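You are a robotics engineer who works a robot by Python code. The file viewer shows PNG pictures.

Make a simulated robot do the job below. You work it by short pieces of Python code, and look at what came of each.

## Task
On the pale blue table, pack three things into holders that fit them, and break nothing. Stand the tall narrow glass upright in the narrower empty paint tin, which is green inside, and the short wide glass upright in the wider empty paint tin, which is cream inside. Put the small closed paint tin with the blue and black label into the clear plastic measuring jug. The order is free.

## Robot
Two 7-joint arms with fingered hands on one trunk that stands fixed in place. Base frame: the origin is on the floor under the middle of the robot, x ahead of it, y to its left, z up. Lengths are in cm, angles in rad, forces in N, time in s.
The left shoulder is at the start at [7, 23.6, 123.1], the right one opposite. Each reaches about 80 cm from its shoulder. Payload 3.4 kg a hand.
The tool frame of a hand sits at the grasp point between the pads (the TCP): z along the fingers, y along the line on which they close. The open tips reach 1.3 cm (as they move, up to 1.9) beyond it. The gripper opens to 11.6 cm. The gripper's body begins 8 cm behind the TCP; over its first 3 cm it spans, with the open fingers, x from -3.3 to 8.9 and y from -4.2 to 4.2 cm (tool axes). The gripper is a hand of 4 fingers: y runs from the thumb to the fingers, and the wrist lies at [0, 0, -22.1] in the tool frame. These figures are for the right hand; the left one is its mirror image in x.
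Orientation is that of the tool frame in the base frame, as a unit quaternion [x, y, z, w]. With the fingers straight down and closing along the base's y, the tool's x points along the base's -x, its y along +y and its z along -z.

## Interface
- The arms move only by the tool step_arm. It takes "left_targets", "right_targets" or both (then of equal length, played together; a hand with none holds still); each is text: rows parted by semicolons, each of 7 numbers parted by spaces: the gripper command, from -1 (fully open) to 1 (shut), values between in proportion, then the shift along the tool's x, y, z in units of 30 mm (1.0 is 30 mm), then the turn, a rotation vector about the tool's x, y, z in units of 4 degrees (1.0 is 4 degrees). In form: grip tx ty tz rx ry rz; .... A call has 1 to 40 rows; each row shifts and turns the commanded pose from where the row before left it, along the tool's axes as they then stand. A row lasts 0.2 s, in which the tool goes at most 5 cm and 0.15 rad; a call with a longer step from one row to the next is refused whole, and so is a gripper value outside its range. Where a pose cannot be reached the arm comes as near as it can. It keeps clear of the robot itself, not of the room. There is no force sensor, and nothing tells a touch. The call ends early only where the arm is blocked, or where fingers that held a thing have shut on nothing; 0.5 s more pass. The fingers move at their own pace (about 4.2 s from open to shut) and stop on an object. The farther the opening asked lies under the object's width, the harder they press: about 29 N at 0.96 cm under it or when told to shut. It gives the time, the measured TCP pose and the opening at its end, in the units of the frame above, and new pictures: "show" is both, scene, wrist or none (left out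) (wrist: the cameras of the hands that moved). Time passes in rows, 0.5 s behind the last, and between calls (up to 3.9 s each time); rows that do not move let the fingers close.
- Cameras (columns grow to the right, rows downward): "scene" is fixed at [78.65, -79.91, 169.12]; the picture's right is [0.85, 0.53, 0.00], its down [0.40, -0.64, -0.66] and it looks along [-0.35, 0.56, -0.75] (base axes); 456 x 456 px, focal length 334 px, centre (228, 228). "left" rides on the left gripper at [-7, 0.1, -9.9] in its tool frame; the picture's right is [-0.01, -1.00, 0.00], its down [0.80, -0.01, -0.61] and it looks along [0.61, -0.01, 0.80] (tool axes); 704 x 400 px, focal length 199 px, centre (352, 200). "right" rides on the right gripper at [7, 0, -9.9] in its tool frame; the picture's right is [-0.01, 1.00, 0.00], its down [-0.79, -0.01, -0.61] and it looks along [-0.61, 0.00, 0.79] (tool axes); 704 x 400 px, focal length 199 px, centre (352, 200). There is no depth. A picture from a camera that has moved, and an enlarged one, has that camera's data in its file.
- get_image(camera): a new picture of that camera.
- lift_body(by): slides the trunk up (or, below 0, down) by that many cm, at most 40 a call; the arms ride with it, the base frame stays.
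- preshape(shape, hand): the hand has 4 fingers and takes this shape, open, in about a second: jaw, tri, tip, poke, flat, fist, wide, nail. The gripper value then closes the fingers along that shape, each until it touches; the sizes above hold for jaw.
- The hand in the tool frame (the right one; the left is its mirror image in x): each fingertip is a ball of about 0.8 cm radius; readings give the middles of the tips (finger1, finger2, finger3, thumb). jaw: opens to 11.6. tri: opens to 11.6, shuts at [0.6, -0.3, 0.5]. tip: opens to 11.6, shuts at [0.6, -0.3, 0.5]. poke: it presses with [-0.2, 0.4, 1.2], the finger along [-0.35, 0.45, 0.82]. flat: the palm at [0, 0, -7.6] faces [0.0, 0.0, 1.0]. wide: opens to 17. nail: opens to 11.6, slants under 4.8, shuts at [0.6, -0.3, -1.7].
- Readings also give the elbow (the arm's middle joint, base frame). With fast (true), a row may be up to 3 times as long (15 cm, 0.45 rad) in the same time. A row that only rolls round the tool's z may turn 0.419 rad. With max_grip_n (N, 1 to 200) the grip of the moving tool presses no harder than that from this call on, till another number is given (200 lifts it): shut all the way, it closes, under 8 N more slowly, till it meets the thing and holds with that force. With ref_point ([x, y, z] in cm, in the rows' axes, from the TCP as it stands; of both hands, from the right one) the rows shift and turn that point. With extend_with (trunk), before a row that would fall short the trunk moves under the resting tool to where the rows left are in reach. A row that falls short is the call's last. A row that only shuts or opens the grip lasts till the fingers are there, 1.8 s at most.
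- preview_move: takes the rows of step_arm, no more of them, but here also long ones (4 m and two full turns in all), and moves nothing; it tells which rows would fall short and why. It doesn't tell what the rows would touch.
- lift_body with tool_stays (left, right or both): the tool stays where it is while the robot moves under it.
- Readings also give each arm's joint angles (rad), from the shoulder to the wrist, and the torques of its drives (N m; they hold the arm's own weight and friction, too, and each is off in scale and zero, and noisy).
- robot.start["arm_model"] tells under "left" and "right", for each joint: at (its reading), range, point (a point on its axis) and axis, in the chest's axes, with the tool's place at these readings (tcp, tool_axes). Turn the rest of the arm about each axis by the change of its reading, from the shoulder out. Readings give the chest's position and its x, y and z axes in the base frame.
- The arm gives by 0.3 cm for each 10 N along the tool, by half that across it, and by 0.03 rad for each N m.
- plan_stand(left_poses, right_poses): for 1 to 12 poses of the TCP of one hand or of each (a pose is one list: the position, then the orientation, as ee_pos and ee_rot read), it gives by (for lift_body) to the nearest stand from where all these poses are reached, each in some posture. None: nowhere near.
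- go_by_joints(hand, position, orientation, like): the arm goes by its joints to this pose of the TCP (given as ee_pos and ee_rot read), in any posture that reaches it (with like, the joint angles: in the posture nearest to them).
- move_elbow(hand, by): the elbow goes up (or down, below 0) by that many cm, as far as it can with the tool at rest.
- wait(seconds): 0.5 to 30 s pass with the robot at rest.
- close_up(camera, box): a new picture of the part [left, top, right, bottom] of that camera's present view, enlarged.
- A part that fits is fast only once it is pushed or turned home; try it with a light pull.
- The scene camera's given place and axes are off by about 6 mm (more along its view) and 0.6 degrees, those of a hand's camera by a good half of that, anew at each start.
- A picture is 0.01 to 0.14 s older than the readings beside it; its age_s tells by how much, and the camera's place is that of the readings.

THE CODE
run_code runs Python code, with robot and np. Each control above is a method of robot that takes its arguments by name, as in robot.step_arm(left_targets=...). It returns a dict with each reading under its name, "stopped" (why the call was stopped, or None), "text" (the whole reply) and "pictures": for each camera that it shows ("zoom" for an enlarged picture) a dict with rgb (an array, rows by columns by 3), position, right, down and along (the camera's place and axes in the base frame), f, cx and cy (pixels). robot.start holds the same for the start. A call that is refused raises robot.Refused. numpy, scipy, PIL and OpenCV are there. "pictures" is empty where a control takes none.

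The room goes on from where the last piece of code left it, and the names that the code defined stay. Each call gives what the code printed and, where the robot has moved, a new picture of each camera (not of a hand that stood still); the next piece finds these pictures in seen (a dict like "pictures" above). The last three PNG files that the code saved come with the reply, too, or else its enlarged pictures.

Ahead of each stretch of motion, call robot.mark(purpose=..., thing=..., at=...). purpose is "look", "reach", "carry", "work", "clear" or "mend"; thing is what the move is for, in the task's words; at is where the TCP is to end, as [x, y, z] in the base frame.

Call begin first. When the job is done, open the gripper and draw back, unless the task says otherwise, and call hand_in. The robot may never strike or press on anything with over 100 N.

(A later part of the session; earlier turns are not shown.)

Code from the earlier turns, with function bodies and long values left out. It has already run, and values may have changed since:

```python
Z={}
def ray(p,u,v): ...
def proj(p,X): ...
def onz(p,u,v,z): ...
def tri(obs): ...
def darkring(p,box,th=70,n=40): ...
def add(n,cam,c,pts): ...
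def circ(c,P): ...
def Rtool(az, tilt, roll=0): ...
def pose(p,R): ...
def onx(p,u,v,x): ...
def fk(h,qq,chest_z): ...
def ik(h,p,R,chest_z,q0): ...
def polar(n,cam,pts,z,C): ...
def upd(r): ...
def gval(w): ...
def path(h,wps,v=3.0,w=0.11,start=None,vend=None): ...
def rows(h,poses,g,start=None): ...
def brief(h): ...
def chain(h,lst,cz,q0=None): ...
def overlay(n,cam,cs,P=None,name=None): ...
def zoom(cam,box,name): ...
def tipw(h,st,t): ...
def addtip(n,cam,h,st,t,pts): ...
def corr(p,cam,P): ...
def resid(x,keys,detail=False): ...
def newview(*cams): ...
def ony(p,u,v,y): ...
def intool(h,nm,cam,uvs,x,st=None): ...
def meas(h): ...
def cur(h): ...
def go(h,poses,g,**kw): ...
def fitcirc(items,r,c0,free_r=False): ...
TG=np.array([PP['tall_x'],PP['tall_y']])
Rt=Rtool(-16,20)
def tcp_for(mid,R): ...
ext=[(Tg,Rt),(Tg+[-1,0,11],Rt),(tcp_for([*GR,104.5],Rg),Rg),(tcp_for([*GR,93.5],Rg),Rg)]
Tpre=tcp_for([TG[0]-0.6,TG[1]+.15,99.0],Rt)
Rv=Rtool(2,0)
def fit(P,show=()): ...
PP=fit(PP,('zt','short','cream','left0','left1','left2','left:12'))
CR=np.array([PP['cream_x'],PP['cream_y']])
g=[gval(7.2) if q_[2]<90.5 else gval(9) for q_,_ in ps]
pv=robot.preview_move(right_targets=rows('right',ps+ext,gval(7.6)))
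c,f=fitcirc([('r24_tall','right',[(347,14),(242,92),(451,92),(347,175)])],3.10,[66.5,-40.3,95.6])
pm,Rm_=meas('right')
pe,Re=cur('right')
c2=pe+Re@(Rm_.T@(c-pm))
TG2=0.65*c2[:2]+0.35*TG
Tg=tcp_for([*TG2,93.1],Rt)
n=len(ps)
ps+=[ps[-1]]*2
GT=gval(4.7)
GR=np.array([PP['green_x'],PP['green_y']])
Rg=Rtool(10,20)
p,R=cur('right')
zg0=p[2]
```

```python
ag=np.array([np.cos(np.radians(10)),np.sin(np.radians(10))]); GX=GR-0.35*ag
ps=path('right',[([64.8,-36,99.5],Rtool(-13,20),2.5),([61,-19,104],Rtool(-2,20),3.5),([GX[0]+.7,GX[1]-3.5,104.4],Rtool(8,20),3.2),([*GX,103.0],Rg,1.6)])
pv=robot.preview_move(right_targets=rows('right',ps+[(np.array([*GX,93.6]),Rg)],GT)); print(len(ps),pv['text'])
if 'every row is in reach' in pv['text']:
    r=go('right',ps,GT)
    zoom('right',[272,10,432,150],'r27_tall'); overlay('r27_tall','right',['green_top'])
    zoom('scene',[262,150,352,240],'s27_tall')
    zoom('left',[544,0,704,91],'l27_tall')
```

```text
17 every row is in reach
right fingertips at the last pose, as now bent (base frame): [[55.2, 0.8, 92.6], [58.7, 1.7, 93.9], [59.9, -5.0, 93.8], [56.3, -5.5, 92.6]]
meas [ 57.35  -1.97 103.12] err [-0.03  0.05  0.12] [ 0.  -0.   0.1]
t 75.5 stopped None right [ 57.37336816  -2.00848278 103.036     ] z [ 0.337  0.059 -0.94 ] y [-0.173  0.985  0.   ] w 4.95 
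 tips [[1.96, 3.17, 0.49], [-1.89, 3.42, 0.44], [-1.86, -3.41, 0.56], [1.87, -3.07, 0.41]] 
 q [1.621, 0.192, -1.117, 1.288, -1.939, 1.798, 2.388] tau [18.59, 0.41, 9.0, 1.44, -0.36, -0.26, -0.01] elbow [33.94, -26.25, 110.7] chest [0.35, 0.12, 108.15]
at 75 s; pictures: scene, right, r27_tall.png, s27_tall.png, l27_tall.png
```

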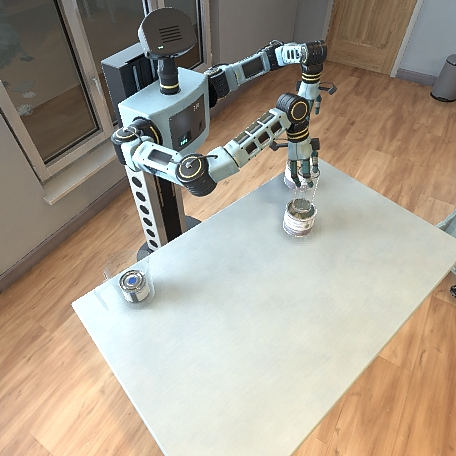

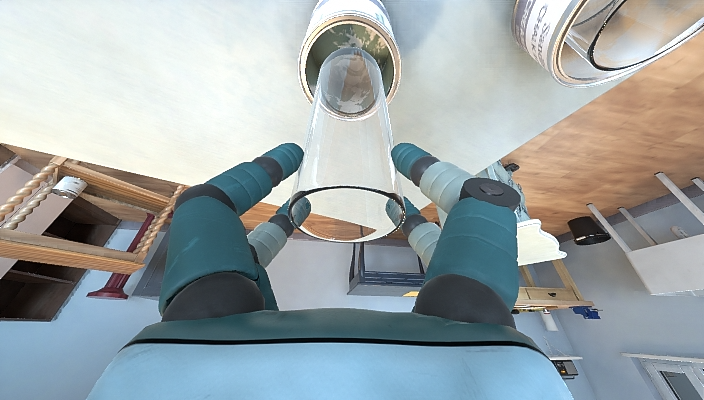

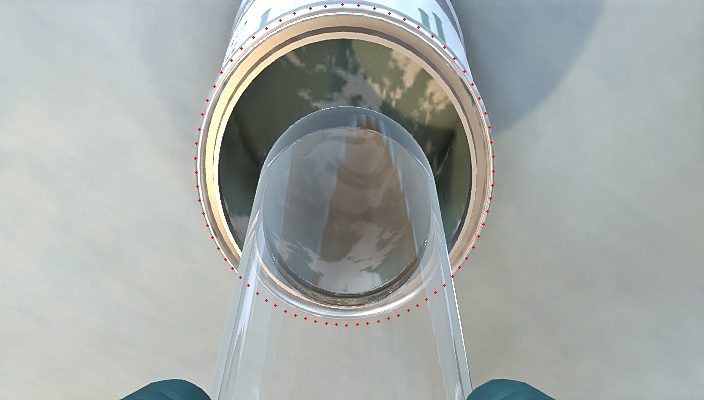

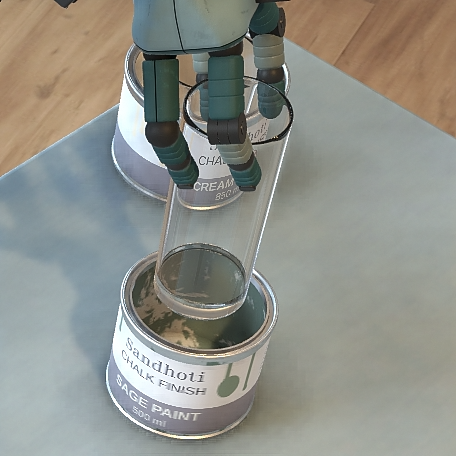

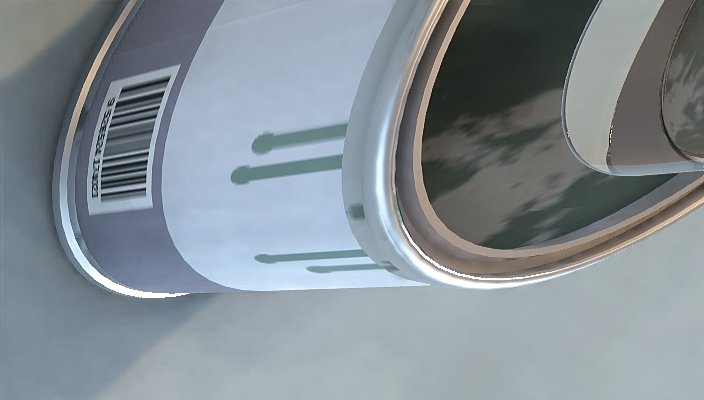

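```python
Z['r27']=seen['right']
cb,f=fitcirc([('r27_tall','right',[(348,106),(290,128),(405,128)]),('s27_tall','scene',[(200,320),(154,287),(232,311)]),('l27_tall','left',[(562,110),(580,30)])],2.95,[57.7,-2,90.3],free_r=True); print('base',cb,f)
ct,f=fitcirc([('r27_tall','right',[(348,12),(198,168),(494,168),(345,319)]),('s27_tall','scene',[(120,296),(278,310),(205,356)]),('l27_tall','left',[(490,289)])],5.1,[57.7,-2,89.1]); print('tin',ct,f)
cr,f=fitcirc([('r27','right',[(347,186),(290,213),(404,213),(347,241)]),('s27_tall','scene',[(292,115),(250,143),(235,76),(185,103)])],3.1,[57.7,-2,105]); print('rim',cr,f)
```

```text
base [57.46 -1.87 89.91  2.81] [-0.03  0.04  0.   -0.01  0.02 -0.02 -0.08  0.08]
tin [57.72 -1.89 89.05] [-0.16  0.04 -0.03 -0.19  0.06  0.02 -0.1  -0.1 ]
rim [ 57.44  -2.   105.09] [ 0.08 -0.01  0.01  0.06  0.01 -0.04 -0.07 -0.02]
at 75 s; pictures: none, as the robot has not moved
```

```python
GX2=GX+[0.18,0.02]
ps=path('right',[([*GX2,100.5],Rg,1.5),([*GX2,95.2],Rg,1.7),([*GX2,zg0+0.15],Rg,0.45)])
r=go('right',ps,GT)
zoom('right',[252,35,452,255],'r28_tall')
zoom('scene',[262,160,352,250],'s28_tall')
```

```text
meas [57.51 -1.97 94.01] err [-0.05  0.03  0.3 ] [-0.1 -0.2  0.1]
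t 77.8 stopped None right [57.54736816 -1.99448278 93.80272469] z [ 0.338  0.06  -0.939] y [-0.173  0.985  0.   ] w 4.94 
 tips [[1.96, 3.17, 0.49], [-1.89, 3.42, 0.44], [-1.86, -3.41, 0.56], [1.87, -3.07, 0.41]] 
 q [1.454, 0.262, -1.203, 1.408, -2.025, 1.66, 2.438] tau [14.7, 0.39, 6.86, 1.06, -0.03, 0.36, 0.06] elbow [34.38, -28.31, 106.14] chest [0.33, 0.07, 108.19]
at 78 s; pictures: scene, right, r28_tall.png, s28_tall.png
```

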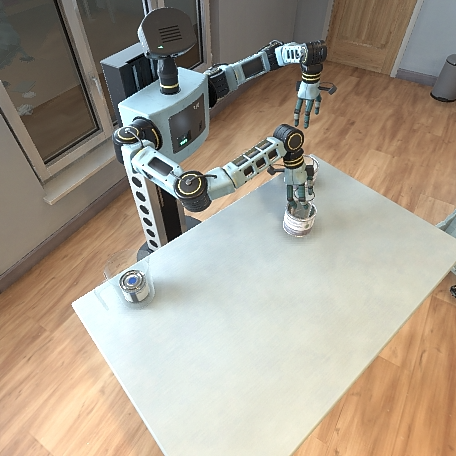

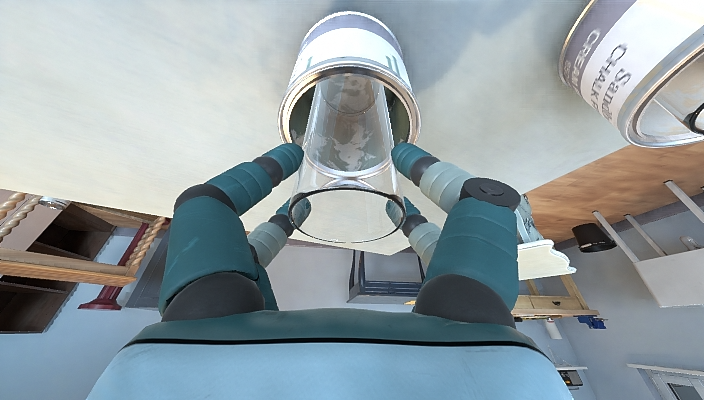

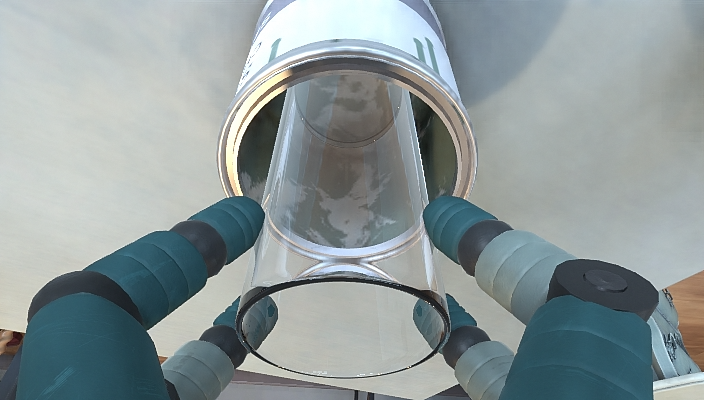

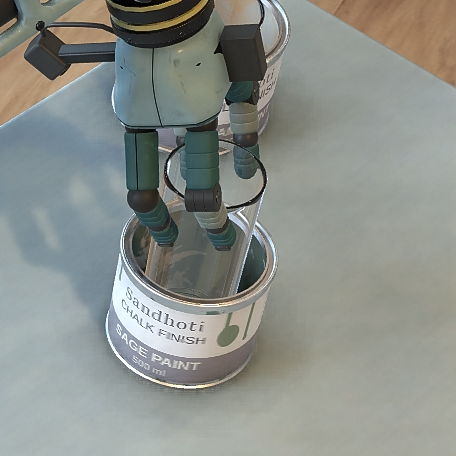

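```python
robot.mark(purpose='clear',thing='tall narrow glass',at=[53,-14,106])
p,R=cur('right')
ps=[(p,Rg)]+path('right',[(p+[0,0,6],Rg,2.2),([53,-14,106],Rtool(4,20),3.2)])
pv=robot.preview_move(right_targets=rows('right',ps,gval(8))); print(pv['text'])
if 'every row is in reach' in pv['text']:
    r=go('right',ps,gval(8))
    zoom('scene',[255,145,355,245],'s29_tins')
    zoom('scene',[85,232,175,322],'s29_jug')
    zoom('right',[380,0,704,184],'r29_tins')
```

```text
every row is in reach
right fingertips at the last pose, as now bent (base frame): [[51.2, -11.0, 104.8], [54.7, -10.5, 106.1], [55.2, -17.3, 106.0], [51.6, -17.3, 104.8]]
meas [ 53.02 -14.12 106.09] err [ 0.02 -0.12  0.09] [ 0.1 -0.1  0. ]
t 80.7 stopped None right [ 53.006 -14.036 106.027] z [ 0.341  0.023 -0.94 ] y [-0.069  0.998 -0.001] w 8.08 
 tips [[1.93, 4.8, 0.45], [-1.9, 4.78, 0.45], [-1.93, -4.79, 0.51], [1.83, -4.85, 0.51]] 
 q [1.756, 0.63, -1.218, 1.648, -1.679, 1.81, 2.487] tau [14.54, -0.96, 7.84, -0.31, -0.3, -0.14, 0.0] elbow [30.31, -37.71, 113.3] chest [0.39, 0.08, 107.95]
at 81 s; pictures: scene, right, s29_tins.png, s29_jug.png, r29_tins.png
```

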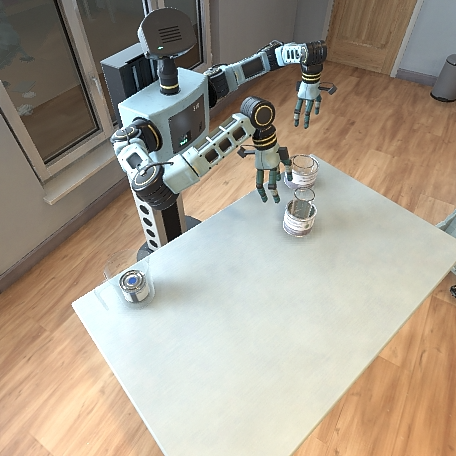

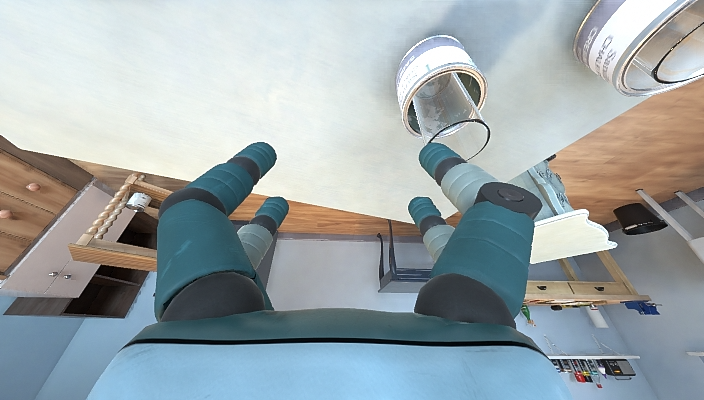

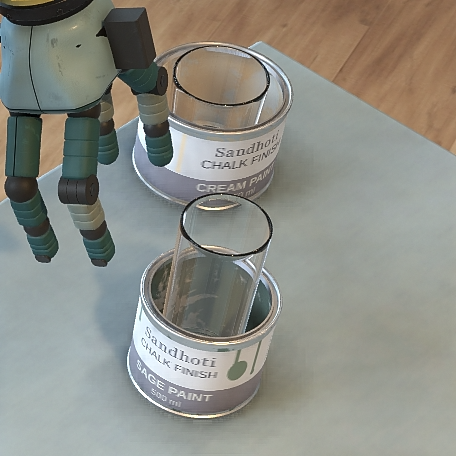

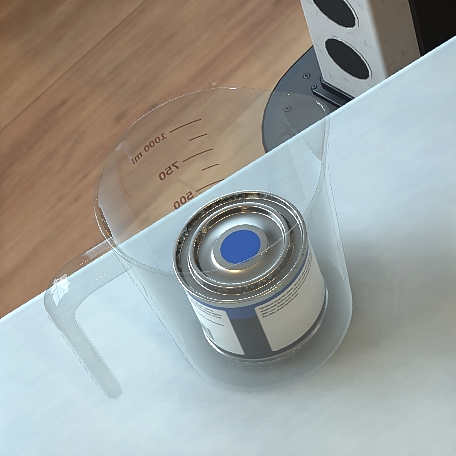

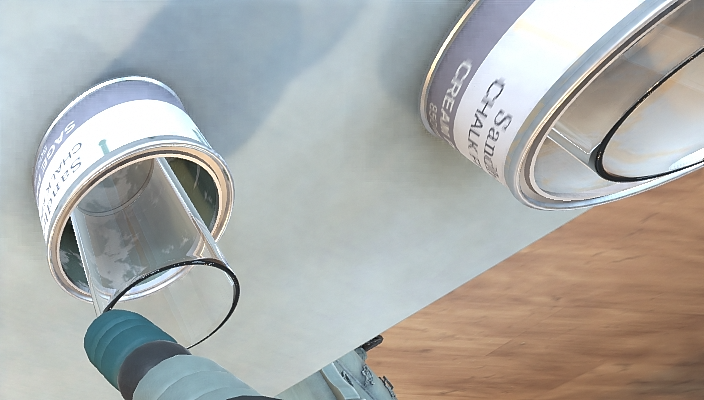

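```python
print('tall rim',fitcirc([('s29_tins','scene',[(181,221),(272,228),(224,195),(230,255)]),('r29_tins','right',[(238,290),(203,261),(112,303),(192,346)])],3.1,[57.7,-2,96]),GR)
print('short rim',fitcirc([('s29_tins','scene',[(175,73),(269,80),(215,46),(230,104)]),('r29_tins','right',[(597,160),(630,180),(703,50)])],3.87,[48.5,20.7,90]),CR)
overlay('s29_jug','scene',['jug_top','jug_bot'])
zoom('left',[355,15,505,165],'l29_short')
```

```text
tall rim (array([57.7 , -1.93, 95.94]), array([ 0.05,  0.02, -0.12, -0.02,  0.05,  0.06,  0.04,  0.13])) [57.7280658  -1.96419854]
short rim (array([48.55, 20.58, 90.24]), array([-0.01, -0.03, -0.06, -0.03,  0.02, -0.02, -0.05])) [48.56377469 20.70314538]
at 81 s; pictures: s29_jug.png, l29_short.png
```

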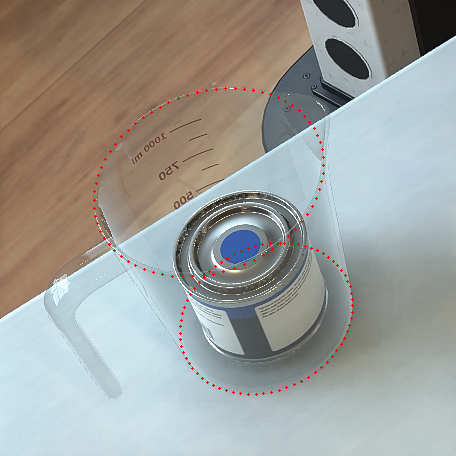

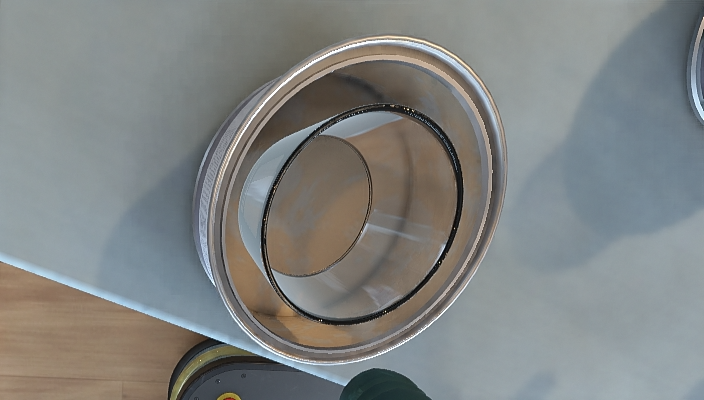

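Request:
hand_in()

```text
Handed in.
```

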